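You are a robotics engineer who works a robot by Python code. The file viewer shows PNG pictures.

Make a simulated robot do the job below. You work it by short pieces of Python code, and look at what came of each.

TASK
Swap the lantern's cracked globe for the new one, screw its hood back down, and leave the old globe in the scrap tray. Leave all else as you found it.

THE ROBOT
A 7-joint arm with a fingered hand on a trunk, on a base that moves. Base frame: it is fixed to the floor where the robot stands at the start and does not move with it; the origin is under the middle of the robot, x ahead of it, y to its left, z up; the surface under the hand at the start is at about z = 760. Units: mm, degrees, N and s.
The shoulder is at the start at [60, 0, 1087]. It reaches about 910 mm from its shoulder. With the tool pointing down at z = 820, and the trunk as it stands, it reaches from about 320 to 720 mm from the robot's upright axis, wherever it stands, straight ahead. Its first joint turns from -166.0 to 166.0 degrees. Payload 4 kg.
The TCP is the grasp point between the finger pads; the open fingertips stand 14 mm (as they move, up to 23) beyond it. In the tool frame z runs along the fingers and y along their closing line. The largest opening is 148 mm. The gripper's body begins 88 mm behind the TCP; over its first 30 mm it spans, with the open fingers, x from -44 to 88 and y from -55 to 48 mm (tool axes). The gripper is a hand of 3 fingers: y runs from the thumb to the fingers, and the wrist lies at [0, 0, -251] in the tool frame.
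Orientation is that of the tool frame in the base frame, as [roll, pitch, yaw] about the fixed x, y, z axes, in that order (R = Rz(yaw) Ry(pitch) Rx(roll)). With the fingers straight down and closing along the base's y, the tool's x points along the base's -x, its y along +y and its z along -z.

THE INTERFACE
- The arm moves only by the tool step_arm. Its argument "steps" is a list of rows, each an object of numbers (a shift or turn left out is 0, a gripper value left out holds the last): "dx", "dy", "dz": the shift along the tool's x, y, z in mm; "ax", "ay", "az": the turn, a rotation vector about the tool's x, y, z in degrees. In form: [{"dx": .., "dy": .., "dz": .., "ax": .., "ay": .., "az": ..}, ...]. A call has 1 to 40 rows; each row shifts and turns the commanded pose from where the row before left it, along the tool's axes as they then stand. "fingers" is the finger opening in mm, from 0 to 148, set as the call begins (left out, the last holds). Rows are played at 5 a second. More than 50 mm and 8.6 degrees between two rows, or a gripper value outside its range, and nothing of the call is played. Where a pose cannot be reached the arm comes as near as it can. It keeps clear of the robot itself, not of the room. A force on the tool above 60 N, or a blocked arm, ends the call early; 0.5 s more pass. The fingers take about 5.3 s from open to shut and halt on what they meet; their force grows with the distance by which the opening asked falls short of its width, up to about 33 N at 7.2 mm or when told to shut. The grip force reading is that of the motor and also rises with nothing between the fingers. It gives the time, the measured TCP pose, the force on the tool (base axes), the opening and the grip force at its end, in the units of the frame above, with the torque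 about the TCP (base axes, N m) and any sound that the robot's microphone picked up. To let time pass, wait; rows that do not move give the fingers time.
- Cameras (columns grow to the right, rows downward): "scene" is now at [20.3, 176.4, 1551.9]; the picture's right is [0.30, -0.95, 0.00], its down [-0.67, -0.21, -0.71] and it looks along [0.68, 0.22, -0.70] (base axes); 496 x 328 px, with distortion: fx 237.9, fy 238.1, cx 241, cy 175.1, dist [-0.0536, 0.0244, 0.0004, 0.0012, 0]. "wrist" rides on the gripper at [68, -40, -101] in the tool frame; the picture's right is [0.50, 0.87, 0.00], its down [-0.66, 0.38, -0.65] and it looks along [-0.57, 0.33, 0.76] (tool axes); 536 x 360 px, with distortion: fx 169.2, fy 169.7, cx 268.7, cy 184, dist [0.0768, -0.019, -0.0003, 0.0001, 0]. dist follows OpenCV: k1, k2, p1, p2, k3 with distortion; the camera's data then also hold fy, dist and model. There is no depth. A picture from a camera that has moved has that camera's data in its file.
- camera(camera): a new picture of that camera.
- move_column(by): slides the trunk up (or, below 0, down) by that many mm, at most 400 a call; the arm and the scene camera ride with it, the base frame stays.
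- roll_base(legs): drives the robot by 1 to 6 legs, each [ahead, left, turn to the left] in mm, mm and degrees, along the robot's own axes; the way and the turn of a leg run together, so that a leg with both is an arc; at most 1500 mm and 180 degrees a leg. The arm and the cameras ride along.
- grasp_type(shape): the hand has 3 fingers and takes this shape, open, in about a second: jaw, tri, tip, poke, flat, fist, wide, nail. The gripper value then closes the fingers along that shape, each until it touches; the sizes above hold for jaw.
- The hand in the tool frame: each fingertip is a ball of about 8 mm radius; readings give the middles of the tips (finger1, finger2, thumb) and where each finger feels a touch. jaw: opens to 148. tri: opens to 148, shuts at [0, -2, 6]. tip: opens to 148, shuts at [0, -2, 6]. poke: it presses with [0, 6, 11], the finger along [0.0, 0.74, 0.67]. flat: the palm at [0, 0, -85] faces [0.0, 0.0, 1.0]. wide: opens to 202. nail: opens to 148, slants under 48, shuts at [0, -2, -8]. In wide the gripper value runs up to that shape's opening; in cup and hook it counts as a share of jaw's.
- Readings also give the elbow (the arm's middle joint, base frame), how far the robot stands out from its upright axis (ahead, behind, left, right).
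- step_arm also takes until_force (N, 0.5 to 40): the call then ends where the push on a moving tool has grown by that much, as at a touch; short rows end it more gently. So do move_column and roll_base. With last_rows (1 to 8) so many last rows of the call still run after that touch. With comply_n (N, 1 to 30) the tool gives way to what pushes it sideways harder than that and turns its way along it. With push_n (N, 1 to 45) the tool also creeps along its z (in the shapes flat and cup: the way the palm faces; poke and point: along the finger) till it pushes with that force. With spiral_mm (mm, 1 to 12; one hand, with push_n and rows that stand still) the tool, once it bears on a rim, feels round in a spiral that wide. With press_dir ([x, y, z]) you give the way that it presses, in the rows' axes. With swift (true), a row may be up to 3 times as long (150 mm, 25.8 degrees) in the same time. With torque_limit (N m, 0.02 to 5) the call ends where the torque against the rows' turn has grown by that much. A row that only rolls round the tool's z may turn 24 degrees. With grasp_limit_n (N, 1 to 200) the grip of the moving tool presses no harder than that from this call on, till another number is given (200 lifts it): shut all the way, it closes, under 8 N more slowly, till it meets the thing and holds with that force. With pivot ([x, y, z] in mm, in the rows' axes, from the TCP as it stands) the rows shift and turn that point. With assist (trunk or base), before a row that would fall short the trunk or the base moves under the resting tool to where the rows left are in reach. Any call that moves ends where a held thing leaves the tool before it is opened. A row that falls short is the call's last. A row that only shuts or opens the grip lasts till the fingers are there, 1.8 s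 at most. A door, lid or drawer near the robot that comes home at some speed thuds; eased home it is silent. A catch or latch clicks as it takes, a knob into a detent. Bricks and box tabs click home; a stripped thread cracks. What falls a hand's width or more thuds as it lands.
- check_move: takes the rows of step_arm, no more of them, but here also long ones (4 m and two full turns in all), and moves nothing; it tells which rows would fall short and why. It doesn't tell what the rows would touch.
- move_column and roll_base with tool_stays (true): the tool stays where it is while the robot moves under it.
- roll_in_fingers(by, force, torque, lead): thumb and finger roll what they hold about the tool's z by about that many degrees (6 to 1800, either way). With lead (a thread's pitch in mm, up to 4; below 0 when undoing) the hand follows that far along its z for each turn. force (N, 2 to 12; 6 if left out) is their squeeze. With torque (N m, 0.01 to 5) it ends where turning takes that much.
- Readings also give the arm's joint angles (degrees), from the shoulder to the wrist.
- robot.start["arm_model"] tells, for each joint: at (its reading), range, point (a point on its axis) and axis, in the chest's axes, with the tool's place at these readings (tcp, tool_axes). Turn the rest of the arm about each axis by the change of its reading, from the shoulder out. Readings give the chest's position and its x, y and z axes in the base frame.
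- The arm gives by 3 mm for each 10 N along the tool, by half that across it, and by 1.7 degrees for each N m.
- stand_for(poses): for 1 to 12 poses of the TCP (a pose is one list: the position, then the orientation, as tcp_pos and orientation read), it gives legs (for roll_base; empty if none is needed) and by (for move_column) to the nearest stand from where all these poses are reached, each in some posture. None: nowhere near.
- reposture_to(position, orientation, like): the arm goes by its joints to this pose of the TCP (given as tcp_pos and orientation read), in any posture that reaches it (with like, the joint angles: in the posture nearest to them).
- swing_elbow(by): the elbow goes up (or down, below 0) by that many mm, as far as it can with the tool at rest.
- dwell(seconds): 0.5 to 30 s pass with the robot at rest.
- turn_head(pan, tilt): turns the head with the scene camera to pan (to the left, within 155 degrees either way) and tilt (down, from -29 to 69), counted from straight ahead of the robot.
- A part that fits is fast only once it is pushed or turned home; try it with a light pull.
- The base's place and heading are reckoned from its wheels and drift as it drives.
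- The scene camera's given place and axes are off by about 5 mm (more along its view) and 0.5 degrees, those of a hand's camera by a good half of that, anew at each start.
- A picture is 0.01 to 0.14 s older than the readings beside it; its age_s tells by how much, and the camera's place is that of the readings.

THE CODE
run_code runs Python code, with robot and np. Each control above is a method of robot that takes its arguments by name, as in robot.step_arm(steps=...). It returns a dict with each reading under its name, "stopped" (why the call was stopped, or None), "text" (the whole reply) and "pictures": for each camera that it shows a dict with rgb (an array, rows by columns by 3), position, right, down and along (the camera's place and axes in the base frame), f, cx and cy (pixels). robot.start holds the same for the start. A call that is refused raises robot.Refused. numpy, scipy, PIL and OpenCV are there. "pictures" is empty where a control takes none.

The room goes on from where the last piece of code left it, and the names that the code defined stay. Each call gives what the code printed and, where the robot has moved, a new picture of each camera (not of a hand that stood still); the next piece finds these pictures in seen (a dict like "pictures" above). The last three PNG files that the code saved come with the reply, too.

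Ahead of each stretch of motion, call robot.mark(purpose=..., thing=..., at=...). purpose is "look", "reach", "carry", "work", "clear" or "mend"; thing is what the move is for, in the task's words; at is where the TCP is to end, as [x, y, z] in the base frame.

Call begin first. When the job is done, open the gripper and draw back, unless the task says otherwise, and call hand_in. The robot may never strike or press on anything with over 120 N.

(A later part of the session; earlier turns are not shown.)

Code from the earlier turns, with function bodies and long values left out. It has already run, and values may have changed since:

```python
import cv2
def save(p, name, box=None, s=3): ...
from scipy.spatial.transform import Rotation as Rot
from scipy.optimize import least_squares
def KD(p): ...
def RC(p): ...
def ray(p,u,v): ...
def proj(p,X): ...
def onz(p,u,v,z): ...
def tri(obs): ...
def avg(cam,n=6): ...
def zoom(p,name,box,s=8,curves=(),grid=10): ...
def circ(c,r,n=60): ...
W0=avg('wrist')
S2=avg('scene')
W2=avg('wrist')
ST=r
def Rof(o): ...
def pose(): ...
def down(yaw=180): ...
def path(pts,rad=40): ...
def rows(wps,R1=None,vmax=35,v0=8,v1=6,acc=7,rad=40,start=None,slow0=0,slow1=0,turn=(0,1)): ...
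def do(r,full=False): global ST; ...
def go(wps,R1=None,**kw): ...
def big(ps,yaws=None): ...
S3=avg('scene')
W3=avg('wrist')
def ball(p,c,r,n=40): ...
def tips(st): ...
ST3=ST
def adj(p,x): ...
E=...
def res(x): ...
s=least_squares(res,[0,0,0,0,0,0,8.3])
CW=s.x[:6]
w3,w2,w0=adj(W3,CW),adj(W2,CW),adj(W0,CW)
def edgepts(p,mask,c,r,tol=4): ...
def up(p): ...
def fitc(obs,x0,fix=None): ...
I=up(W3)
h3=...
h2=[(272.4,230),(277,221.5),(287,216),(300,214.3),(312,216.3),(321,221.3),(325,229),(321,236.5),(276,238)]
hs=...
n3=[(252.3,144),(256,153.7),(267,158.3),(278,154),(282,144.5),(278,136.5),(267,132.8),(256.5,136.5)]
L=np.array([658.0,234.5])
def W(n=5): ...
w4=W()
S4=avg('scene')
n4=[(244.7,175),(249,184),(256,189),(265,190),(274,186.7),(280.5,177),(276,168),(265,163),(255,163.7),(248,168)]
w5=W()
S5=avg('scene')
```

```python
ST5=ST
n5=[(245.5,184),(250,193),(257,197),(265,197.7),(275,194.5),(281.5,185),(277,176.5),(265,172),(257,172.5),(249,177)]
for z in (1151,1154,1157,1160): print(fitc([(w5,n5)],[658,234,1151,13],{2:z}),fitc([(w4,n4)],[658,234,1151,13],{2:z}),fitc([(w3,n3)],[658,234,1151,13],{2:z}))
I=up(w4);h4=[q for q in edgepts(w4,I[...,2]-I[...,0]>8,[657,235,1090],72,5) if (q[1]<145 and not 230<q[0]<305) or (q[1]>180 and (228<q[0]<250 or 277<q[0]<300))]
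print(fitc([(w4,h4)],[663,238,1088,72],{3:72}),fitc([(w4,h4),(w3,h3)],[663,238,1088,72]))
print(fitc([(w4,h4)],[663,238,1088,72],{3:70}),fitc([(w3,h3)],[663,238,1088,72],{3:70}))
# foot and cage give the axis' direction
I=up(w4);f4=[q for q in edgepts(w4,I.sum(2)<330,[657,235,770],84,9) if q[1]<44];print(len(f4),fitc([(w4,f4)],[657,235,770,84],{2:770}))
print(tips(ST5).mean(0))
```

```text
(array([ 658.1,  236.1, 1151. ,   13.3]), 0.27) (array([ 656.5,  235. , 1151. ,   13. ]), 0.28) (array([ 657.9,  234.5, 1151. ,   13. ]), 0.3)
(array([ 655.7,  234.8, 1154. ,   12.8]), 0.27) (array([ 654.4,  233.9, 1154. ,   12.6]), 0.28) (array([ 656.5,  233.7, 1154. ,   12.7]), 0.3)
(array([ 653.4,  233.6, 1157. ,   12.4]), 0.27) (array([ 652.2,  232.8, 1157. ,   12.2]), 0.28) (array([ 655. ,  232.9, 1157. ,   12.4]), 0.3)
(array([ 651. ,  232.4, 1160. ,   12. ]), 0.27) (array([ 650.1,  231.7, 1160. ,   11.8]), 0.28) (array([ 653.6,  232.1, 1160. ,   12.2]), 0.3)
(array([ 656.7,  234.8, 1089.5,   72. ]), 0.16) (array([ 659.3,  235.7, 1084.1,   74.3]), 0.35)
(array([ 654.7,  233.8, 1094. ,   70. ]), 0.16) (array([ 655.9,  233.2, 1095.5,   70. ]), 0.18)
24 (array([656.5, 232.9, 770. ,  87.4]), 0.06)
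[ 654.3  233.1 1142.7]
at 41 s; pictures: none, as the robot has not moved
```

```python
L=np.array([654.8,233.7])
robot.mark(purpose="work",thing="hood nut",at=[*L,1161])
go([[*L,1156.5]],down(180),vmax=5,v0=4,v1=4)
do(robot.roll_in_fingers(by=-720,lead=-2,force=6),True)
w6=W();S6=avg('scene')
zoom(w6,'a.png',(190,100,340,230),7,[circ([*L,1159],12.7)])
zoom(S6,'b.png',(200,105,260,225),8)
```

```text
time: 41.8 | tcp_pos: [653.7, 232.5, 1156.4] | orientation: [179.9, -0.1, -179.8] | wrist_force: [-0.3, -0.7, 0.3] | torque: [0.01, 0.0, -0.02] | width: 33.3 | gripper_force: 0.1 | fingertips: [[21.2, 11.8, 4.9], [-20.0, 12.4, 4.9], [0.1, -24.2, 6.1]] | joint angles: [-14.2, 26.9, -4.5, 74.5, 2.1, 78.8, -80.6] | joints allow a turn about the tool's z of: [290.0, -100.0] | chest position: [95.8, 135.8, 1152.6]
time: 92.1
tcp_pos: [655.5, 233.5, 1160.4]
orientation: [-179.7, -0.5, -179.7]
wrist_force: [0.4, -0.4, 0.7]
mean force: [-0.3, -0.29, 0.1]
torque: [0.03, 0.05, 0.03]
width: 33.9
gripper_force: 0.0
shape: tip
fingertips: [[21.1, 13.3, 5.8], [-21.6, 12.9, 6.8], [-0.2, -25.3, 5.7]]
joint angles: [-4.1, 27.4, 11.0, 73.6, -5.2, 80.0, -75.6]
elbow: [345.2, 154.2, 1434.0]
trunk travel left (down, up): [-587.0, 3.0]
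robot x, y, heading: [95.3, 134.2, 0.1]
stands out: [620.0, 354.0, 326.0, 312.0]
chest position: [95.9, 135.7, 1152.6]
chest axes: [[1.0, -0.0024, -0.0001], [0.0024, 1.0, -0.0001], [0.0001, 0.0001, 1.0]]
head pan, tilt: [-8.0, 50.0]
fingers rolled: -720.0
strokes: 5
at 92 s; pictures: scene, wrist, a.png, b.png
```

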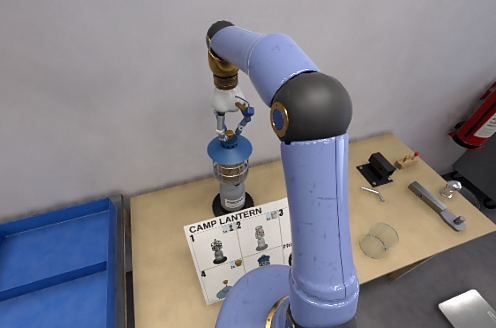

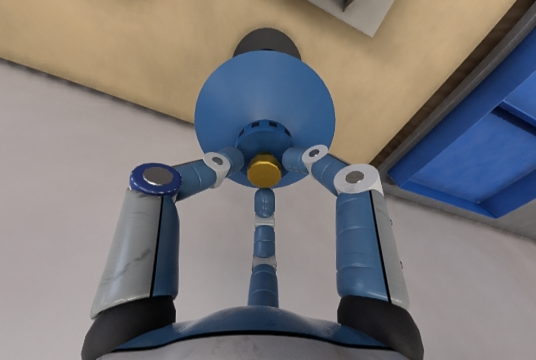

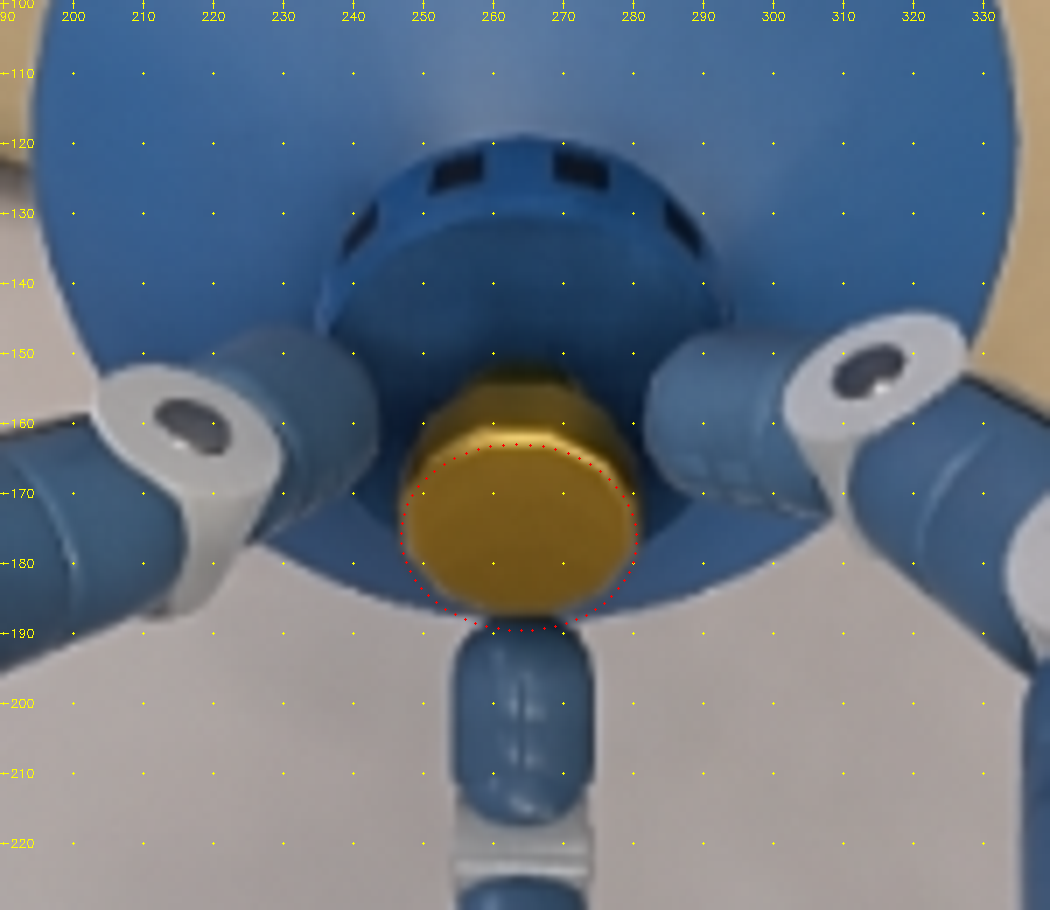

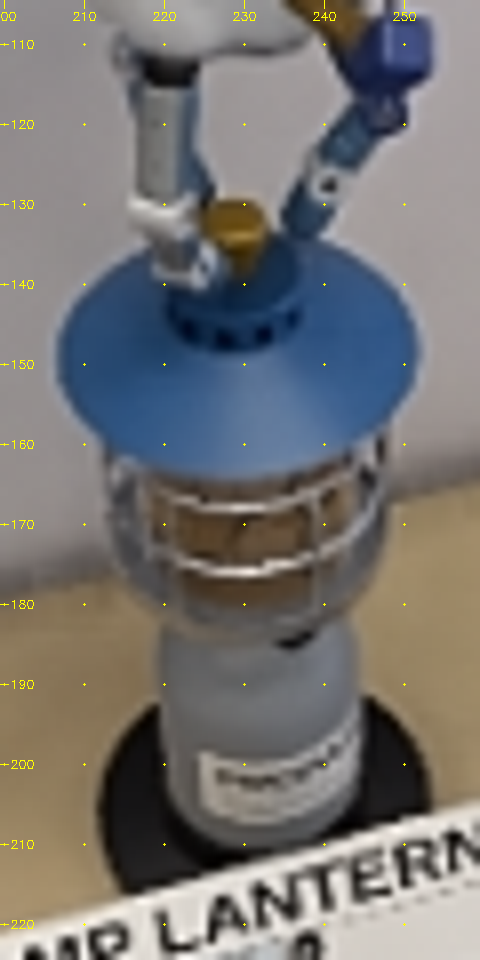

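```python
def nuttop(w):
    I=up(w);m=(I[...,0]-I[...,2]>35)&(I[...,0]>1.9*I[...,2]);m[:400]=0;m[:,:900]=0;m[:,1220:]=0
    ys,xs=np.nonzero(m);return (np.array([xs.min(),xs.max(),ys.min(),ys.max()])+.5)/4-.5
def nutz(w):
    b=nuttop(w);o,d=ray(w,(b[0]+b[1])/2,b[3]);h=d[:2]/np.linalg.norm(d[:2]);t=((L-o[:2])@h+12.7)/np.linalg.norm(d[:2]);return b,round(o[2]+t*d[2],1)
for w in (w3,w4,w5,w6): print(nutz(w))
robot.mark(purpose="work",thing="hood nut",at=[*L,1162])
do(robot.step_arm(steps=[{'dz':2.2}]))
do(robot.roll_in_fingers(by=-1080,lead=-1,force=6),True)
w7=W();S7=avg('scene');print(nutz(w7))
zoom(w7,'a.png',(190,100,340,230),7,[circ([*L,1160],12.7)])
zoom(S7,'b.png',(200,105,260,225),8)
```

```text
(array([253.1, 281.4, 128.4, 157.4]), np.float64(1154.3))
(array([245.4, 279.9, 154.9, 189.4]), np.float64(1152.8))
(array([246.4, 280.9, 163.1, 196.9]), np.float64(1154.3))
(array([247.6, 280.1, 154.1, 186.9]), np.float64(1155.7))
time: 92.6 | tcp_pos: [653.7, 233.1, 1159.9] | orientation: [-179.7, -0.5, -179.7] | wrist_force: [-0.2, -0.3, -0.4] | torque: [0.0, -0.04, 0.01] | width: 33.1 | gripper_force: 0.0 | fingertips: [[21.1, 13.3, 5.8], [-21.6, 12.9, 6.8], [0.1, -23.8, 5.9]] | joint angles: [-4.1, 27.3, 11.0, 74.0, -5.2, 79.6, -75.5] | joints allow a turn about the tool's z of: [280.0, -130.0] | chest position: [95.8, 135.8, 1152.6]
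time: 122.8
tcp_pos: [655.5, 234.2, 1165.1]
orientation: [179.8, -0.3, -69.6]
wrist_force: [-0.9, -0.7, -0.3]
torque: [-0.02, 0.0, 0.03]
width: 19.5
gripper_force: 3.8
shape: tip
fingertips: [[16.8, 9.7, 6.0], [-16.3, 10.2, 5.9], [0.4, -17.7, 6.0]]
touch: [[11.6, 6.9, 6.5], [-11.0, 6.4, 6.8], [1.7, -12.2, 6.9]]
joint angles: [18.1, 33.6, 48.3, 73.2, -24.8, 83.8, -172.6]
elbow: [361.1, 95.7, 1420.5]
trunk travel left (down, up): [-587.0, 3.0]
robot x, y, heading: [95.3, 134.2, 0.1]
stands out: [645.0, 354.0, 326.0, 312.0]
chest position: [95.9, 136.5, 1153.2]
chest axes: [[1.0, -0.0025, -0.0001], [0.0025, 1.0, -0.0001], [0.0001, 0.0001, 1.0]]
head pan, tilt: [-8.0, 50.0]
fingers rolled: -470.0
strokes: 4
stopped: it has come off its thread and is still held
(array([224.9, 280.9, 155.4, 208.6]), np.float64(1186.4))
at 123 s; pictures: scene, wrist, a.png, b.png
```

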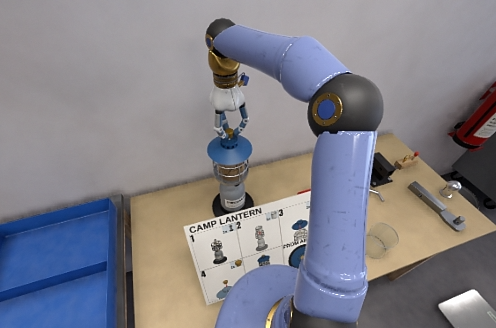

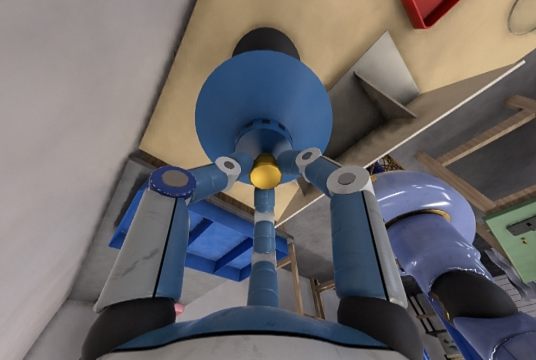

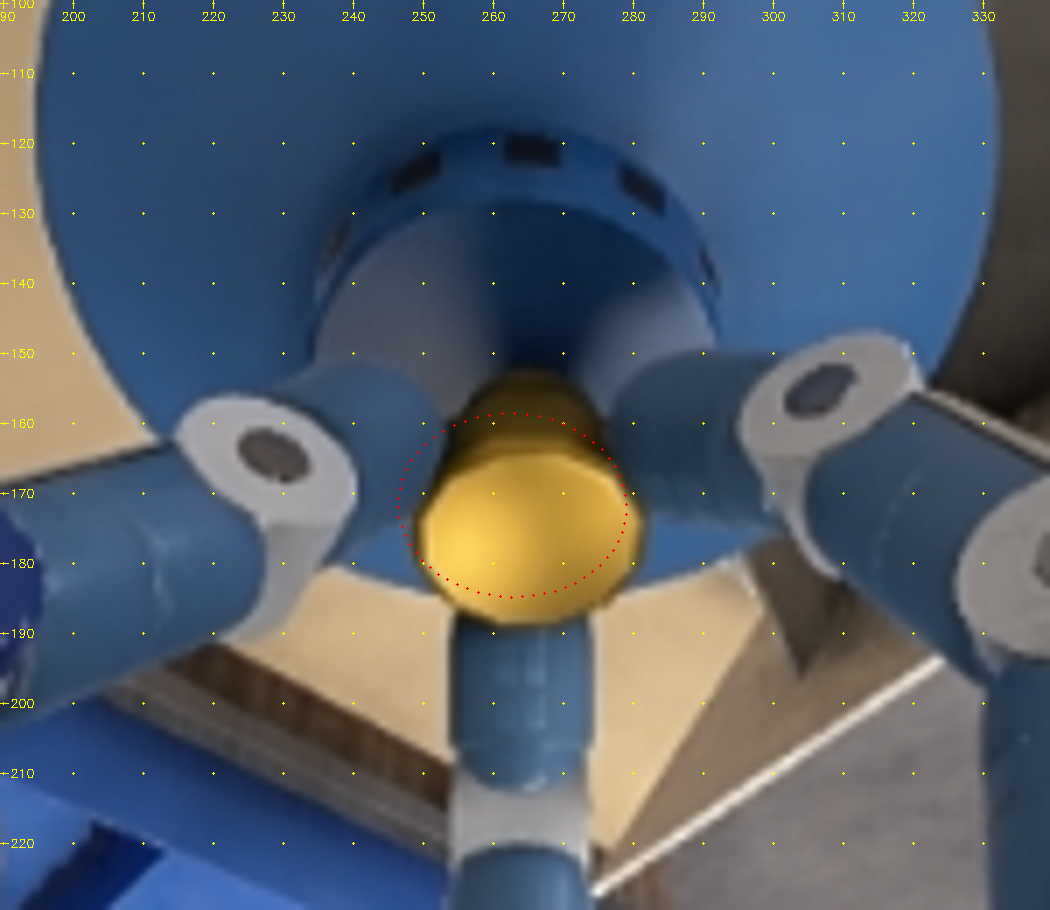

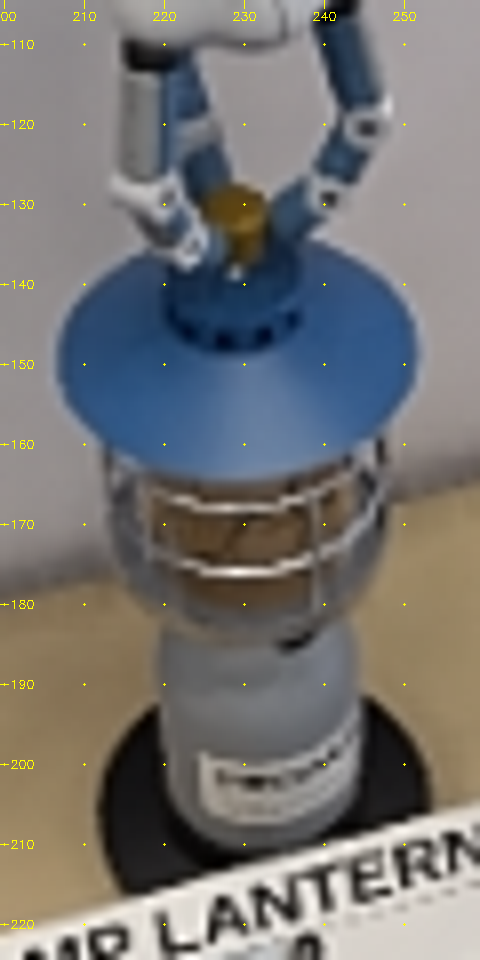

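```python
ST7=ST
def hoodpts(w,c,r,tol=5,ymax=140):
    I=up(w);return [q for q in edgepts(w,I[...,2]-I[...,0]>10,c,r,tol) if (q[1]<ymax and not 230<q[0]<305) or (q[1]>178 and (240<q[0]<250 or 279<q[0]<290))]
h6=hoodpts(w6,[*L,1094],70);h7=hoodpts(w7,[*L,1094],70)
print(fitc([(w6,h6),(w7,h7)],[*L,1094,70]))
robot.mark(purpose="carry",thing="hood nut",at=[290,500,784])
p,R=pose()
go([[p[0],p[1],1205],[290,500,1150],[290,500,900]],down(180),vmax=40,rad=[25,100],turn=(.04,.75))
print(ST['elbow'])
```

```text
(array([ 654.7,  233.4, 1096.1,   69.4]), 0.61)
time: 128.5 | tcp_pos: [289.8, 500.9, 900.9] | orientation: [180.0, -0.3, 180.0] | wrist_force: [0.3, 0.9, 1.0] | torque: [0.01, -0.01, 0.0] | width: 21.3 | gripper_force: 23.0 | fingertips: [[16.1, 10.3, 4.8], [-15.0, 8.9, 4.8], [-0.1, -15.6, 4.5]] | touch: [[12.3, 7.6, 4.7], [-10.4, 7.4, 6.0], [0.3, -10.9, 6.1]] | joint angles: [-40.8, 36.4, 34.5, 121.0, -37.1, 33.3, 11.9] | joints allow a turn about the tool's z of: [230.0, -210.0] | chest position: [97.0, 137.6, 1153.0]
[310.8, 297.8, 1405.5]
at 129 s; pictures: scene, wrist
```

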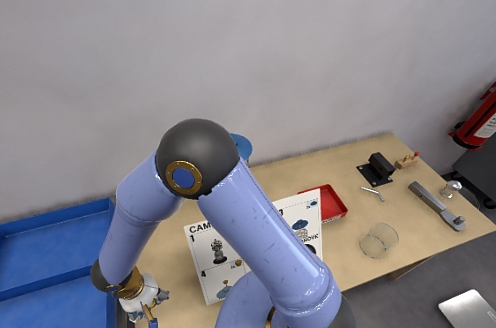

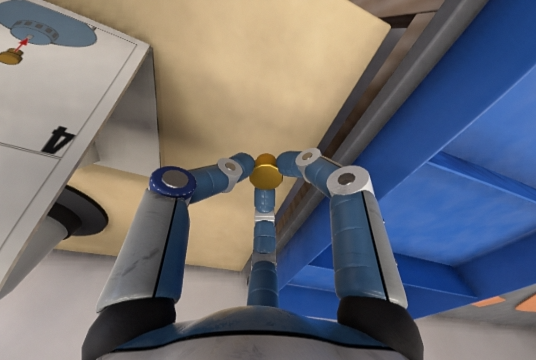

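```python
w8=W();ST8=ST
print('card BL',tri([(w8,151.5,44),(S2,206.5,304.5)]),onz(w8,151.5,44,760),'table corner',tri([(w8,391,25),(w2,478,85)]))
go([[290,500,802]],down(180),vmax=25,v1=5)
go([[290,500,772]],down(180),vmax=2,v0=2,v1=2,until_force=2.5)
w9=W();zoom(w9,'a.png',(190,100,340,230),7)
```

```text
card BL (array([294.2, 363. , 757.3]), [2.5, 2.5]) [290.7 364.  760. ] table corner (array([156.9, 571.8, 755.1]), [1.9, 1.9])
time: 130.6 | tcp_pos: [290.2, 501.2, 801.6] | orientation: [-180.0, 0.3, -179.9] | wrist_force: [0.3, 0.4, -0.4] | torque: [-0.01, 0.01, 0.01] | width: 21.3 | gripper_force: 23.2 | fingertips: [[16.1, 10.3, 4.8], [-15.0, 8.9, 4.8], [-0.1, -15.6, 4.5]] | touch: [[11.7, 8.1, 5.1], [-10.8, 6.6, 6.1], [0.7, -11.4, 6.2]] | joint angles: [-52.6, 49.2, 20.0, 118.4, -48.1, 20.6, 22.0] | joints allow a turn about the tool's z of: [250.0, -210.0] | chest position: [97.0, 137.7, 1153.0]
time: 133.5 | tcp_pos: [291.0, 499.6, 783.0] | orientation: [-180.0, 0.3, -180.0] | wrist_force: [0.6, -0.3, 2.3] | torque: [-0.02, 0.04, 0.02] | width: 21.1 | gripper_force: 26.8 | fingertips: [[16.1, 10.3, 4.8], [-15.0, 8.9, 4.8], [-0.1, -15.6, 4.5]] | touch: [[12.2, 7.1, 5.1], [-10.4, 7.0, 6.1], [-0.2, -12.3, 6.0]] | joint angles: [-54.8, 51.8, 17.2, 117.4, -49.6, 18.0, 23.7] | joints allow a turn about the tool's z of: [250.0, -210.0] | chest position: [97.0, 137.5, 1153.0] | stopped in row 12: the force on the tool changed by as much as was asked; the commanded pose now lies on the row's line, as far along as the tool got
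at 133 s; pictures: scene, wrist, a.png
```

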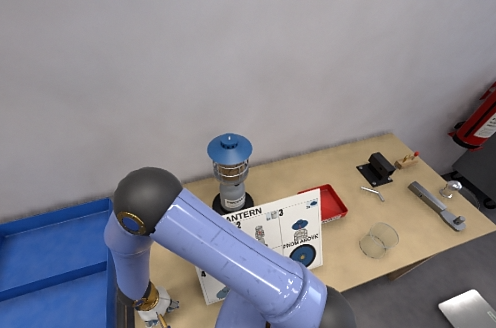

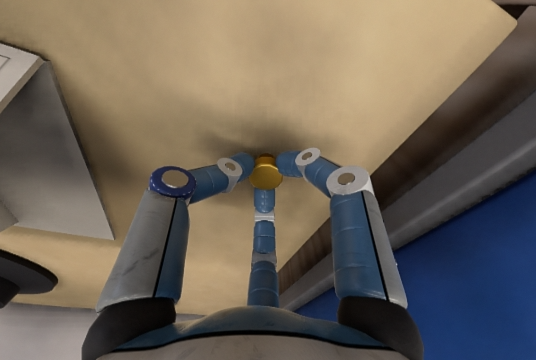

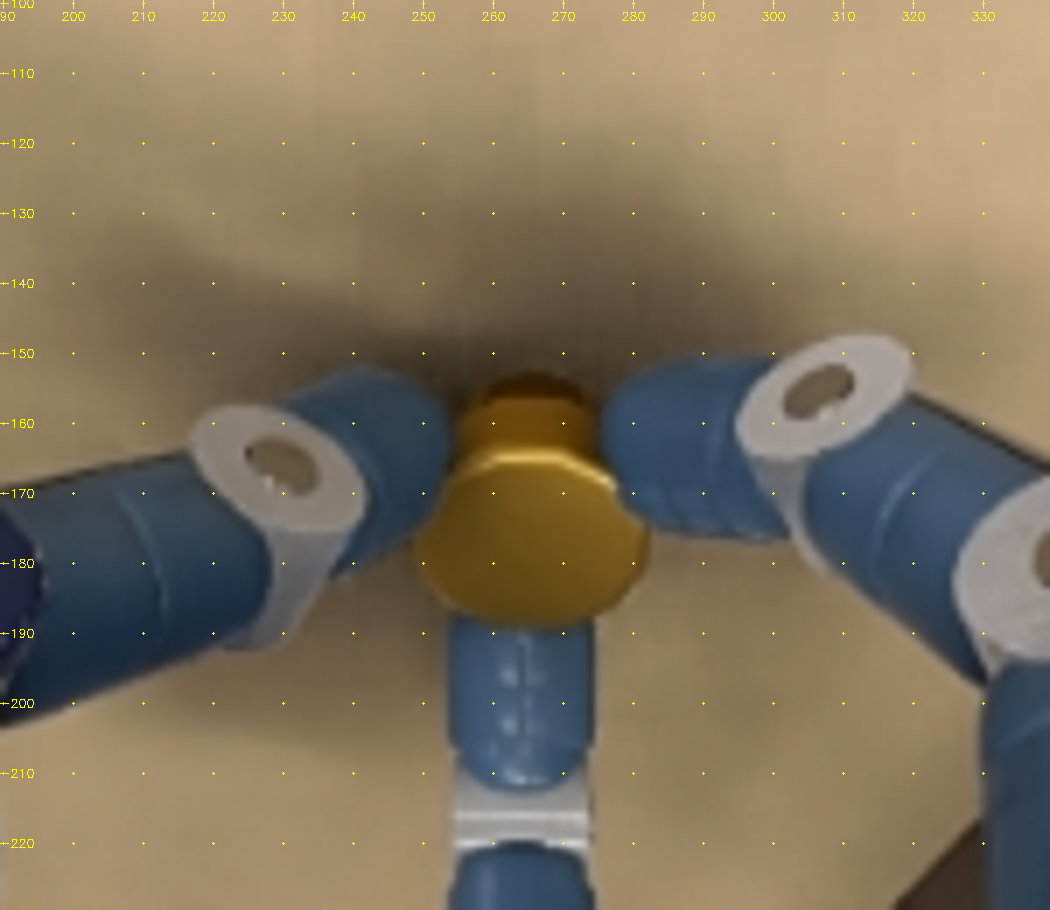

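```python
NUT=np.array(ST['tcp_pos']);ST9=ST
robot.mark(purpose="clear",thing="hood nut",at=[291,500,830])
do(robot.step_arm(steps=[{}],fingers=42))
w10=W();ST10=ST
zoom(w10,'a.png',(190,100,340,230),6)
if ST['width']>35:
    robot.mark(purpose="reach",thing="hood",at=[*L,1165])
    go([[291,500,1150],[*L,1230],[*L,1165]],down(180),fingers=72,vmax=42,rad=[110,50],v1=5)
    w11=W();S11=avg('scene');ST11=ST
    zoom(w11,'b.png',(180,35,350,230),6,[circ([*L,1096],69.4),circ([*L,1130],25.5),circ([*L,1111],25.5)])
    zoom(S11,'c.png',(200,105,260,185),10)
```

```text
time: 134.9 | tcp_pos: [291.0, 499.7, 782.6] | orientation: [179.9, 0.3, -180.0] | wrist_force: [0.6, 0.5, 0.2] | mean force: [0.1, -0.12, 0.83] | torque: [0.01, -0.01, 0.01] | width: 44.1 | gripper_force: 0.0 | fingertips: [[26.5, 15.2, 5.2], [-25.4, 15.3, 5.9], [0.1, -28.7, 5.6]] | joint angles: [-54.9, 51.8, 17.1, 117.4, -49.7, 17.9, 23.7] | joints allow a turn about the tool's z of: [250.0, -210.0] | chest position: [97.0, 137.6, 1153.0]
time: 141.0 | tcp_pos: [656.0, 233.1, 1163.4] | orientation: [-179.9, -0.2, 179.6] | wrist_force: [-0.3, 0.6, 0.4] | torque: [-0.01, -0.03, -0.04] | width: 72.3 | gripper_force: 0.0 | fingertips: [[37.6, 21.0, 5.3], [-37.3, 22.7, 6.3], [0.1, -43.7, 6.0]] | joint angles: [9.4, 29.7, 32.2, 73.4, -15.6, 81.2, -68.0] | joints allow a turn about the tool's z of: [260.0, -130.0] | chest position: [97.1, 137.5, 1153.4]
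at 141 s; pictures: scene, wrist, a.png, b.png, c.png
```

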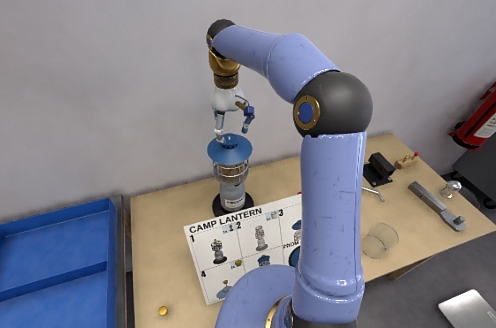

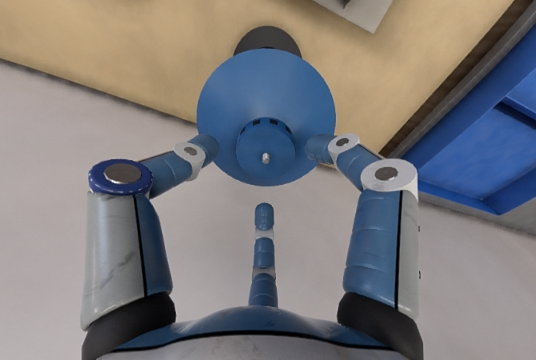

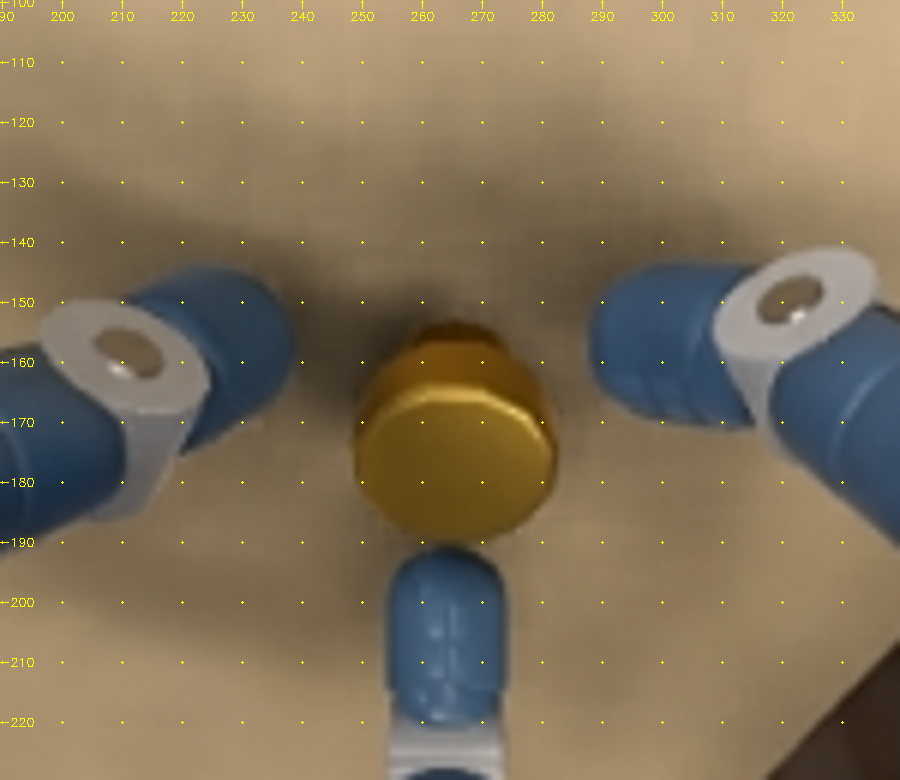

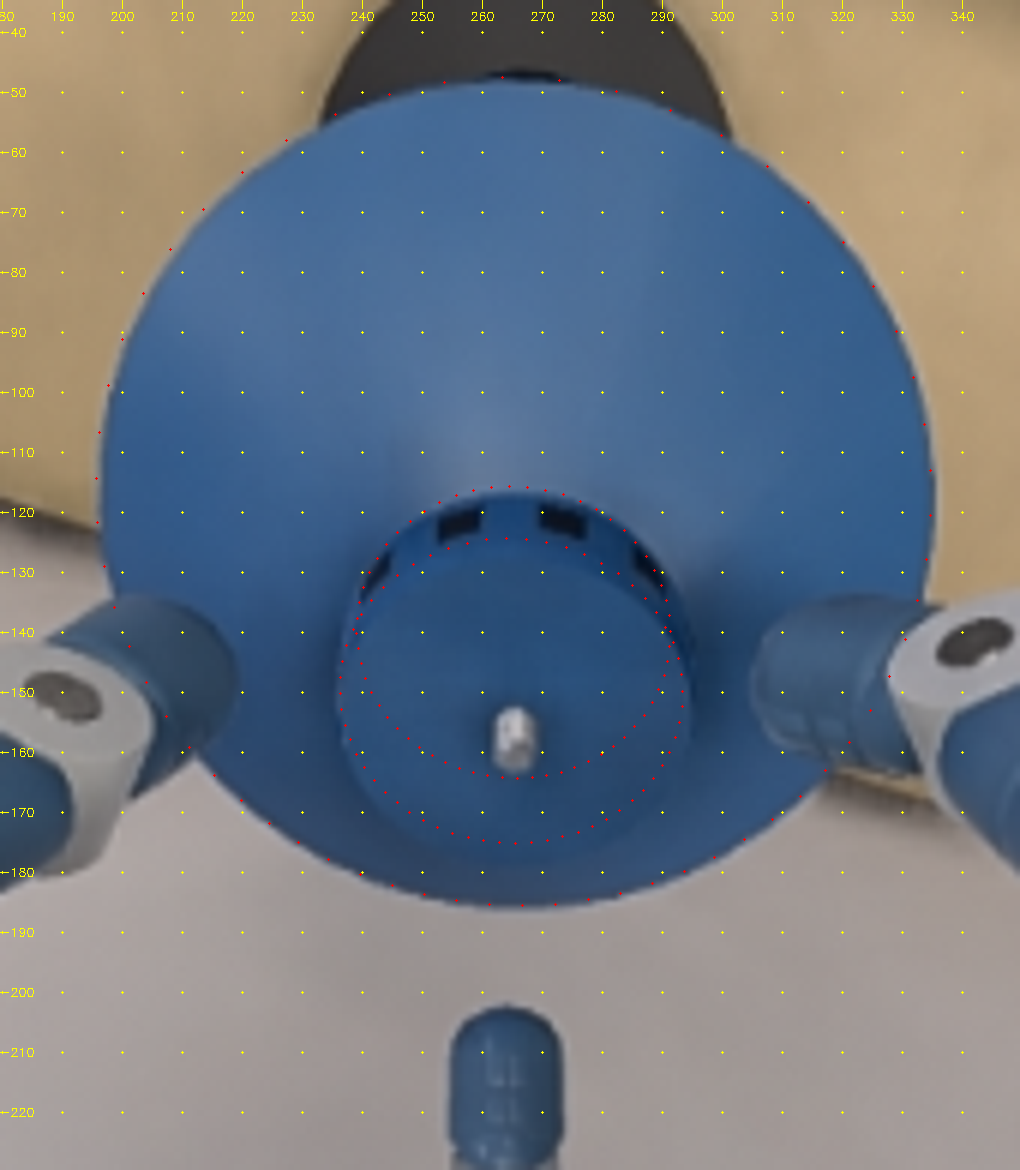

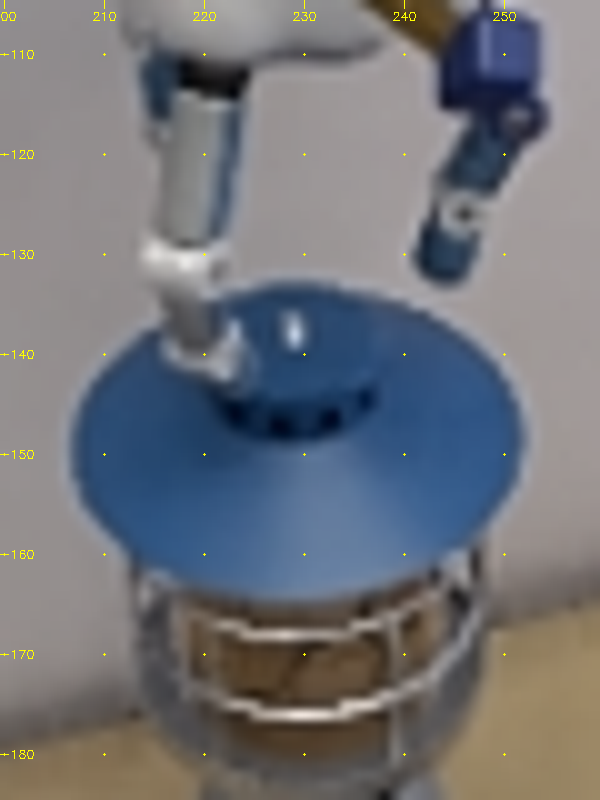

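```python
zoom(w11,'a.png',(250,142,282,174),24,grid=5)
for z in (1140,1142,1144): print(onz(w11,265.5,160.6,z))
robot.mark(purpose="reach",thing="hood",at=[654.5,233.7,1130])
go([[654.5,233.7,1150],[654.5,233.7,1130]],down(180),vmax=10,v1=4,rad=5,fingers=62)
w12=W();ST12=ST
zoom(w12,'b.png',(170,50,360,240),5,[circ([*L,1096],69.4),circ([*L,1134],25),circ([*L,1113],25)])
```

```text
[ 656.1  235.3 1140. ]
[ 654.9  234.7 1142. ]
[ 653.8  234.1 1144. ]
time: 142.3 | tcp_pos: [652.8, 232.7, 1129.2] | orientation: [-180.0, -0.1, -179.9] | wrist_force: [-0.2, -0.5, -0.2] | torque: [-0.02, 0.02, 0.03] | width: 61.2 | gripper_force: 0.2 | fingertips: [[32.4, 19.6, 5.5], [-33.6, 18.6, 6.4], [-0.5, -39.0, 5.8]] | joint angles: [9.9, 30.2, 31.8, 78.9, -16.0, 75.5, -67.8] | joints allow a turn about the tool's z of: [260.0, -130.0] | chest position: [97.1, 137.4, 1153.4]
at 142 s; pictures: scene, wrist, a.png, b.png
```

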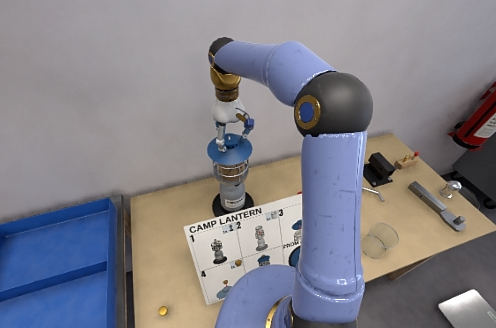

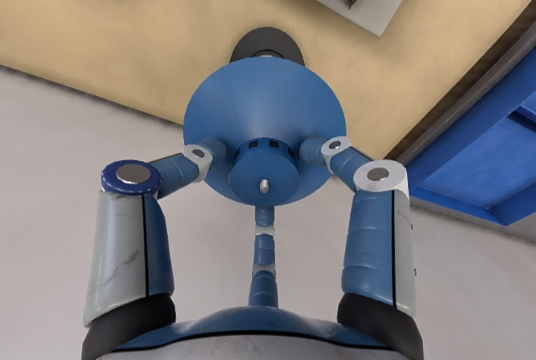

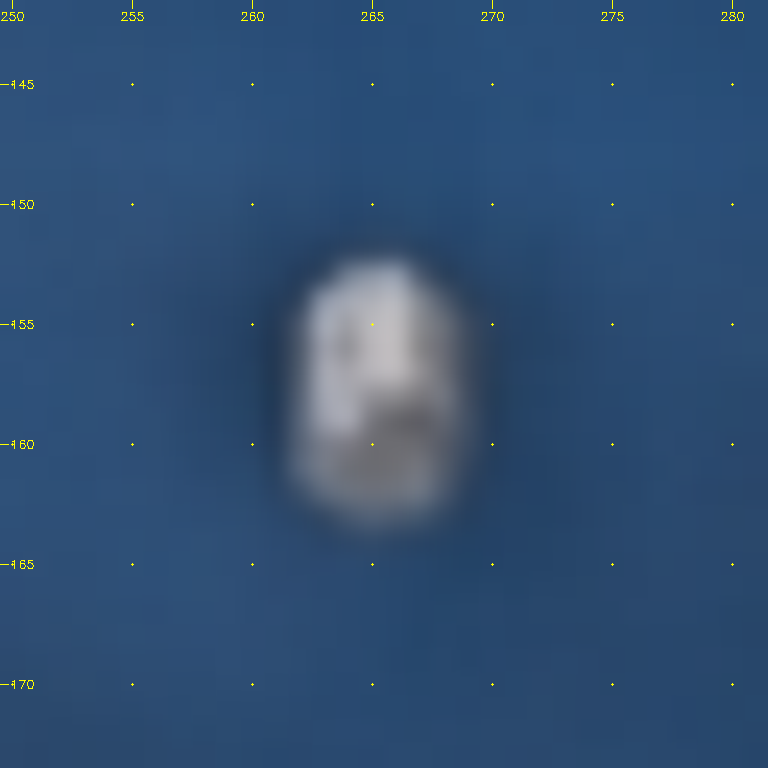

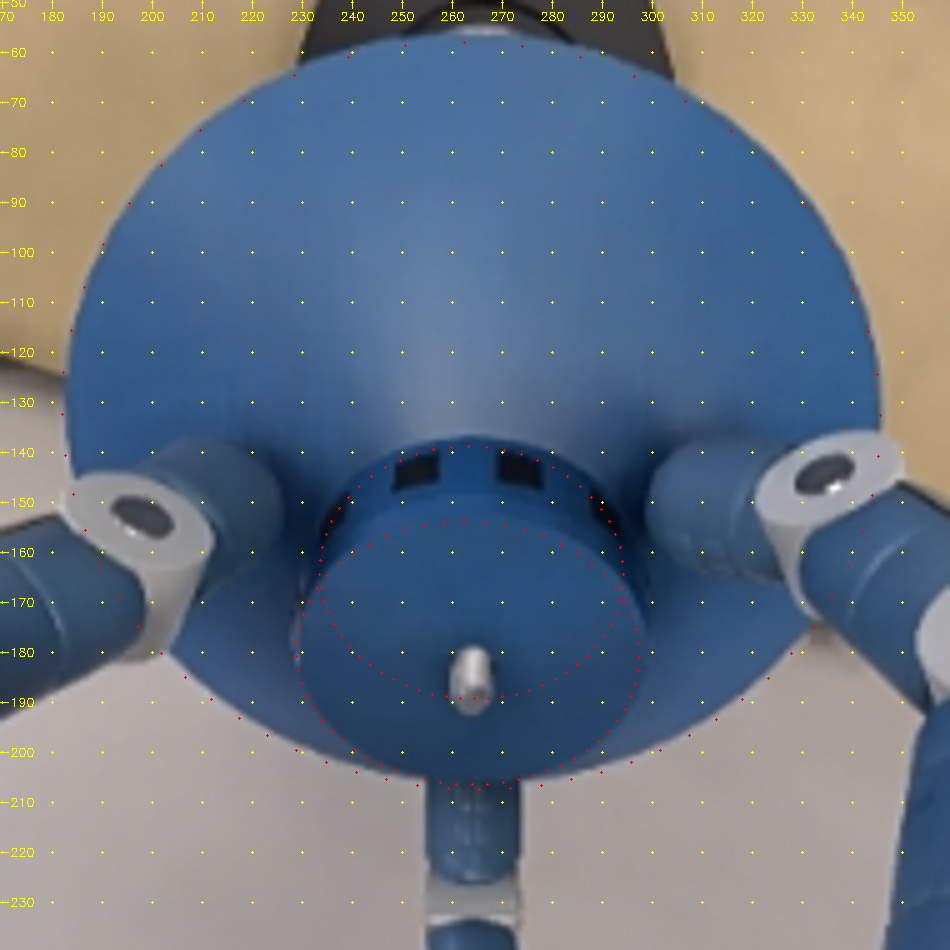

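```python
do(robot.step_arm(steps=[{}],fingers=0,grasp_limit_n=14))
w13=W();ST13=ST;S13=avg('scene')
zoom(w13,'b.png',(170,50,360,240),5,[circ([*L,1096],69.4),circ([*L,1134],25),circ([*L,1113],25)])
```

```text
time: 143.4 | tcp_pos: [652.7, 232.7, 1129.2] | orientation: [-180.0, -0.1, -179.9] | wrist_force: [-1.0, 0.9, -0.7] | mean force: [-0.02, 0.18, 0.06] | torque: [0.01, 0.0, -0.01] | width: 50.1 | gripper_force: 13.8 | fingertips: [[28.9, 16.0, 5.4], [-29.2, 17.6, 5.2], [0.2, -31.5, 4.8]] | touch: [[24.7, 14.9, 6.2], [-24.0, 13.5, 5.7], [-0.2, -25.1, 6.4]] | joint angles: [9.9, 30.2, 31.8, 78.9, -16.0, 75.5, -67.8] | joints allow a turn about the tool's z of: [260.0, -130.0] | chest position: [97.1, 137.4, 1153.4]
at 143 s; pictures: scene, wrist, b.png
```

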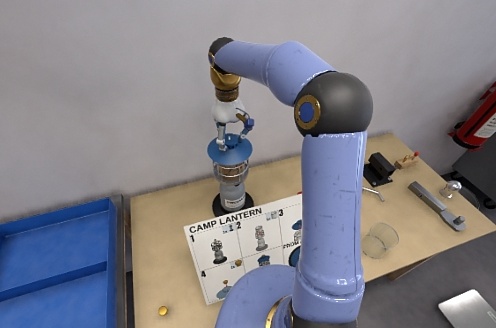

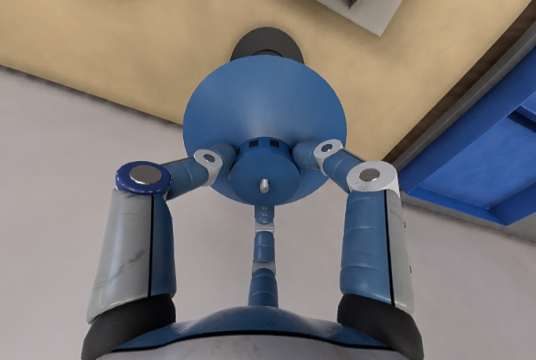

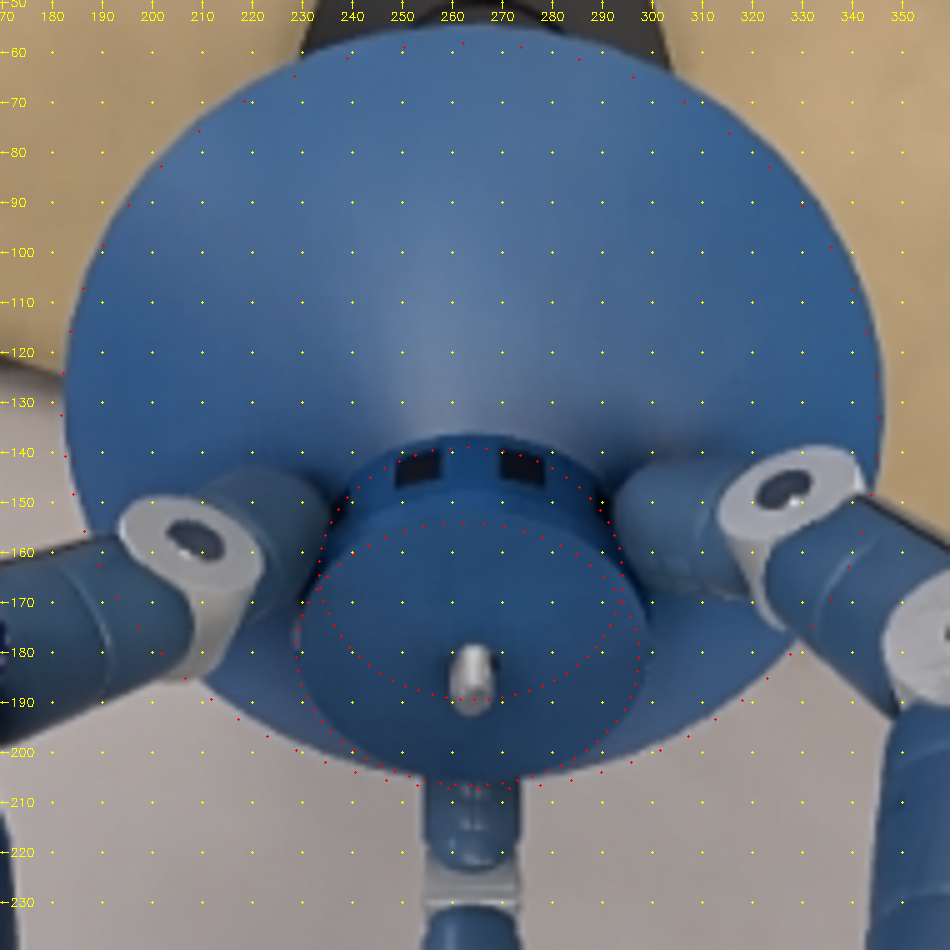

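```python
robot.mark(purpose="carry",thing="hood",at=[425,522,795])
do(robot.step_arm(steps=[{'dz':-3},{'dz':-4},{'dz':-5},{'dz':-5}]))
w14=W();ST14=ST;S14=avg('scene')
zoom(w14,'b.png',(170,20,360,240),5)
zoom(S14,'c.png',(200,105,260,185),10)
```

```text
time: 144.5 | tcp_pos: [653.9, 233.6, 1145.7] | orientation: [-180.0, -0.1, -179.9] | wrist_force: [-0.1, -0.3, 0.0] | torque: [0.0, -0.02, 0.01] | width: 50.1 | gripper_force: 13.7 | fingertips: [[28.0, 15.9, 4.8], [-29.2, 17.6, 5.2], [0.2, -31.5, 4.8]] | touch: [[24.4, 13.8, 6.0], [-24.0, 14.0, 6.1], [-0.3, -25.8, 6.3]] | joint angles: [9.7, 29.6, 32.0, 76.8, -15.6, 78.1, -68.1] | joints allow a turn about the tool's z of: [260.0, -130.0] | chest position: [97.0, 137.4, 1153.4]
at 145 s; pictures: scene, wrist, b.png, c.png
```

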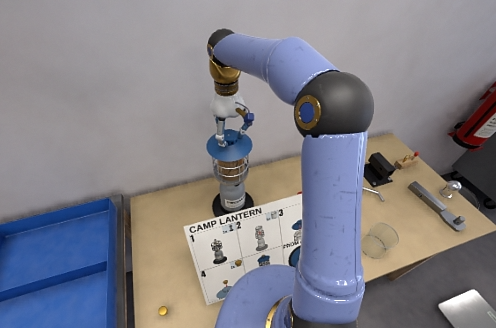

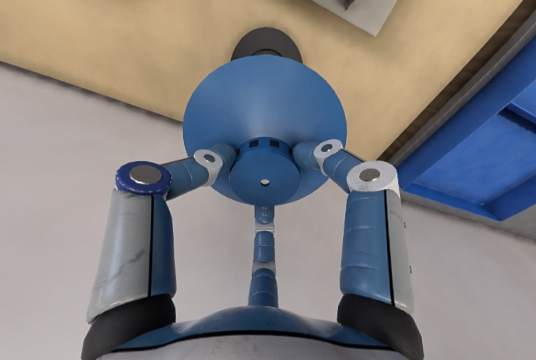

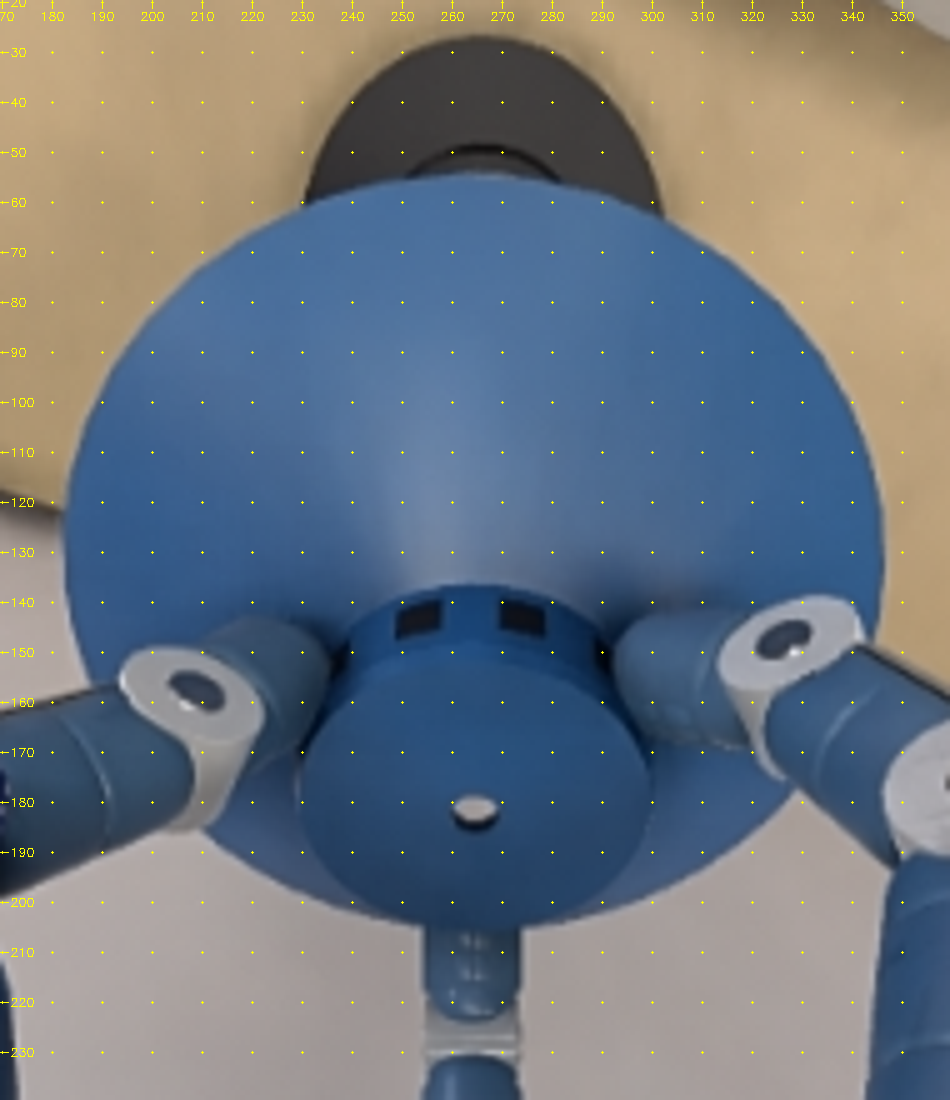

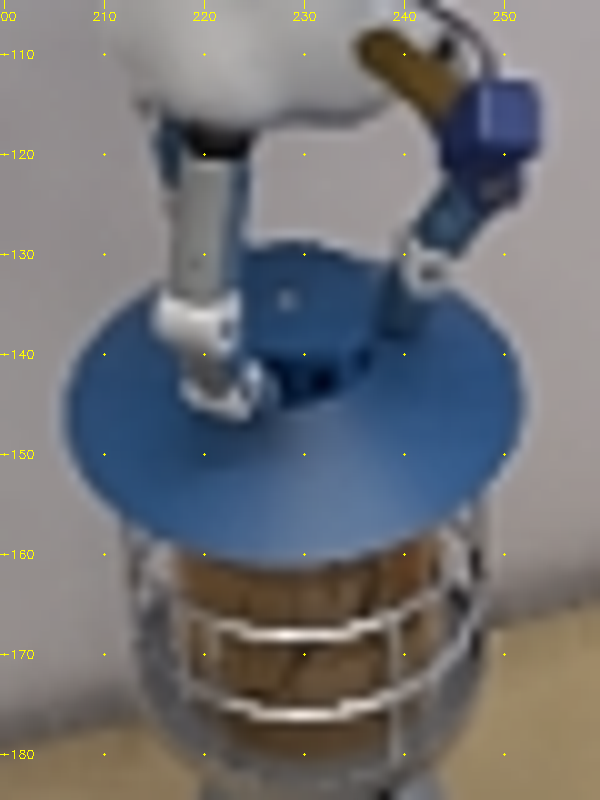

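```python
p,R=pose()
go([[p[0],p[1],1255],[425,520,1200],[425,520,822]],down(180),vmax=38,rad=[40,90],v0=7,v1=5,acc=5)
if not ST['stopped']:
    go([[425,520,785]],down(180),vmax=3,v0=3,v1=3,until_force=2.5)
w15=W();ST15=ST;S15=avg('scene')
zoom(S15,'c.png',(200,115,260,195),10)
```

```text
time: 151.2 | tcp_pos: [426.7, 519.8, 822.5] | orientation: [-179.9, -0.1, -179.9] | wrist_force: [1.3, 0.1, -0.8] | torque: [-0.01, 0.04, 0.02] | width: 49.4 | gripper_force: 13.8 | fingertips: [[27.7, 16.8, 5.7], [-29.1, 16.0, 6.2], [0.2, -31.5, 4.8]] | touch: [[23.2, 13.8, 5.9], [-25.6, 14.1, 6.1], [-0.4, -26.5, 6.2]] | joint angles: [-37.0, 53.4, 23.8, 101.0, -35.9, 33.5, -7.4] | joints allow a turn about the tool's z of: [250.0, -190.0] | chest position: [96.2, 136.7, 1153.4]
time: 153.9 | tcp_pos: [422.7, 518.4, 796.2] | orientation: [-180.0, -0.1, -179.9] | wrist_force: [0.1, 0.1, -1.1] | torque: [-0.01, 0.01, 0.0] | width: 49.2 | gripper_force: 13.5 | fingertips: [[28.1, 15.6, 5.2], [-28.6, 17.1, 4.8], [0.2, -31.5, 4.8]] | touch: [[24.8, 14.1, 6.6], [-24.2, 14.8, 6.3], [0.6, -25.5, 6.4]] | joint angles: [-38.7, 56.5, 21.8, 100.1, -37.1, 30.9, -6.1] | joints allow a turn about the tool's z of: [250.0, -190.0] | chest position: [96.1, 136.6, 1153.3] | stopped in row 11: the force on the tool changed by as much as was asked; the commanded pose now lies on the row's line, as far along as the tool got
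at 154 s; pictures: scene, wrist, c.png
```

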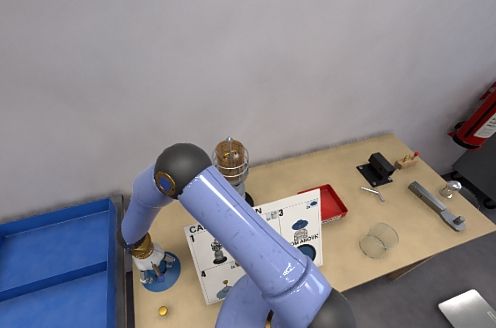

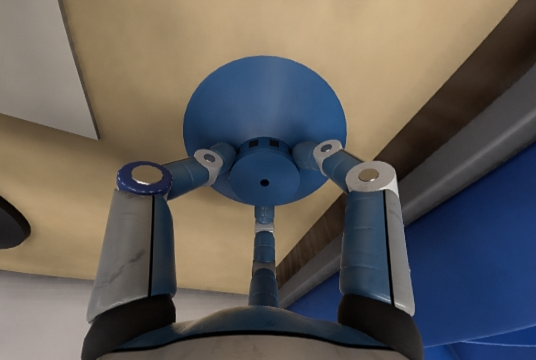

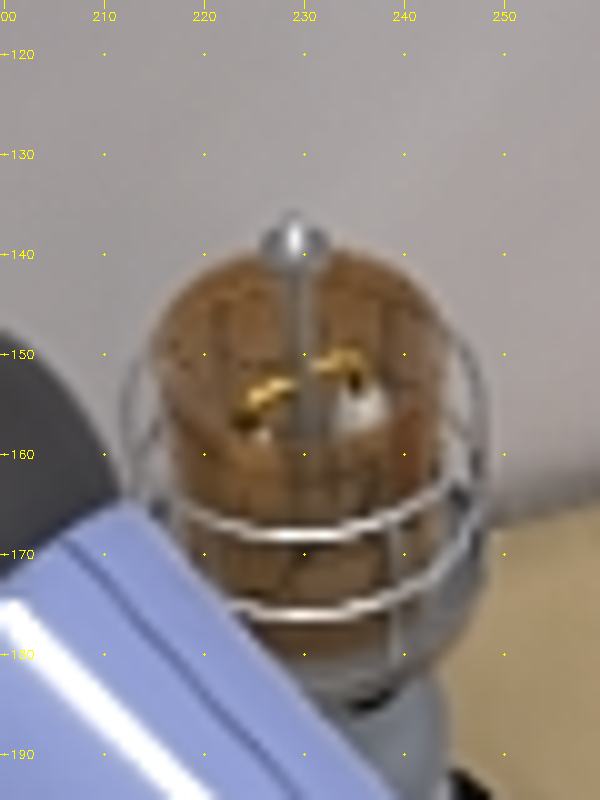

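```python
do(robot.step_arm(steps=[{'dz':1.2}]*6,until_force=3.5))
```

```text
time: 155.0 | tcp_pos: [422.7, 518.1, 796.3] | orientation: [-179.9, -0.1, -179.9] | wrist_force: [0.2, -0.7, -1.1] | torque: [-0.02, 0.01, -0.02] | width: 49.1 | gripper_force: 14.0 | fingertips: [[28.2, 17.5, 4.4], [-29.5, 16.7, 5.0], [0.2, -31.5, 4.8]] | touch: [[24.3, 14.4, 6.7], [-25.3, 14.5, 5.6], [-0.5, -25.6, 6.6]] | joint angles: [-38.6, 56.5, 21.8, 100.2, -37.1, 30.9, -6.1] | joints allow a turn about the tool's z of: [250.0, -190.0] | chest position: [96.1, 136.6, 1153.4] | stopped in row 3: the force on the tool changed by as much as was asked; the commanded pose now lies on the row's line, as far along as the tool got
at 155 s; pictures: scene, wrist
```

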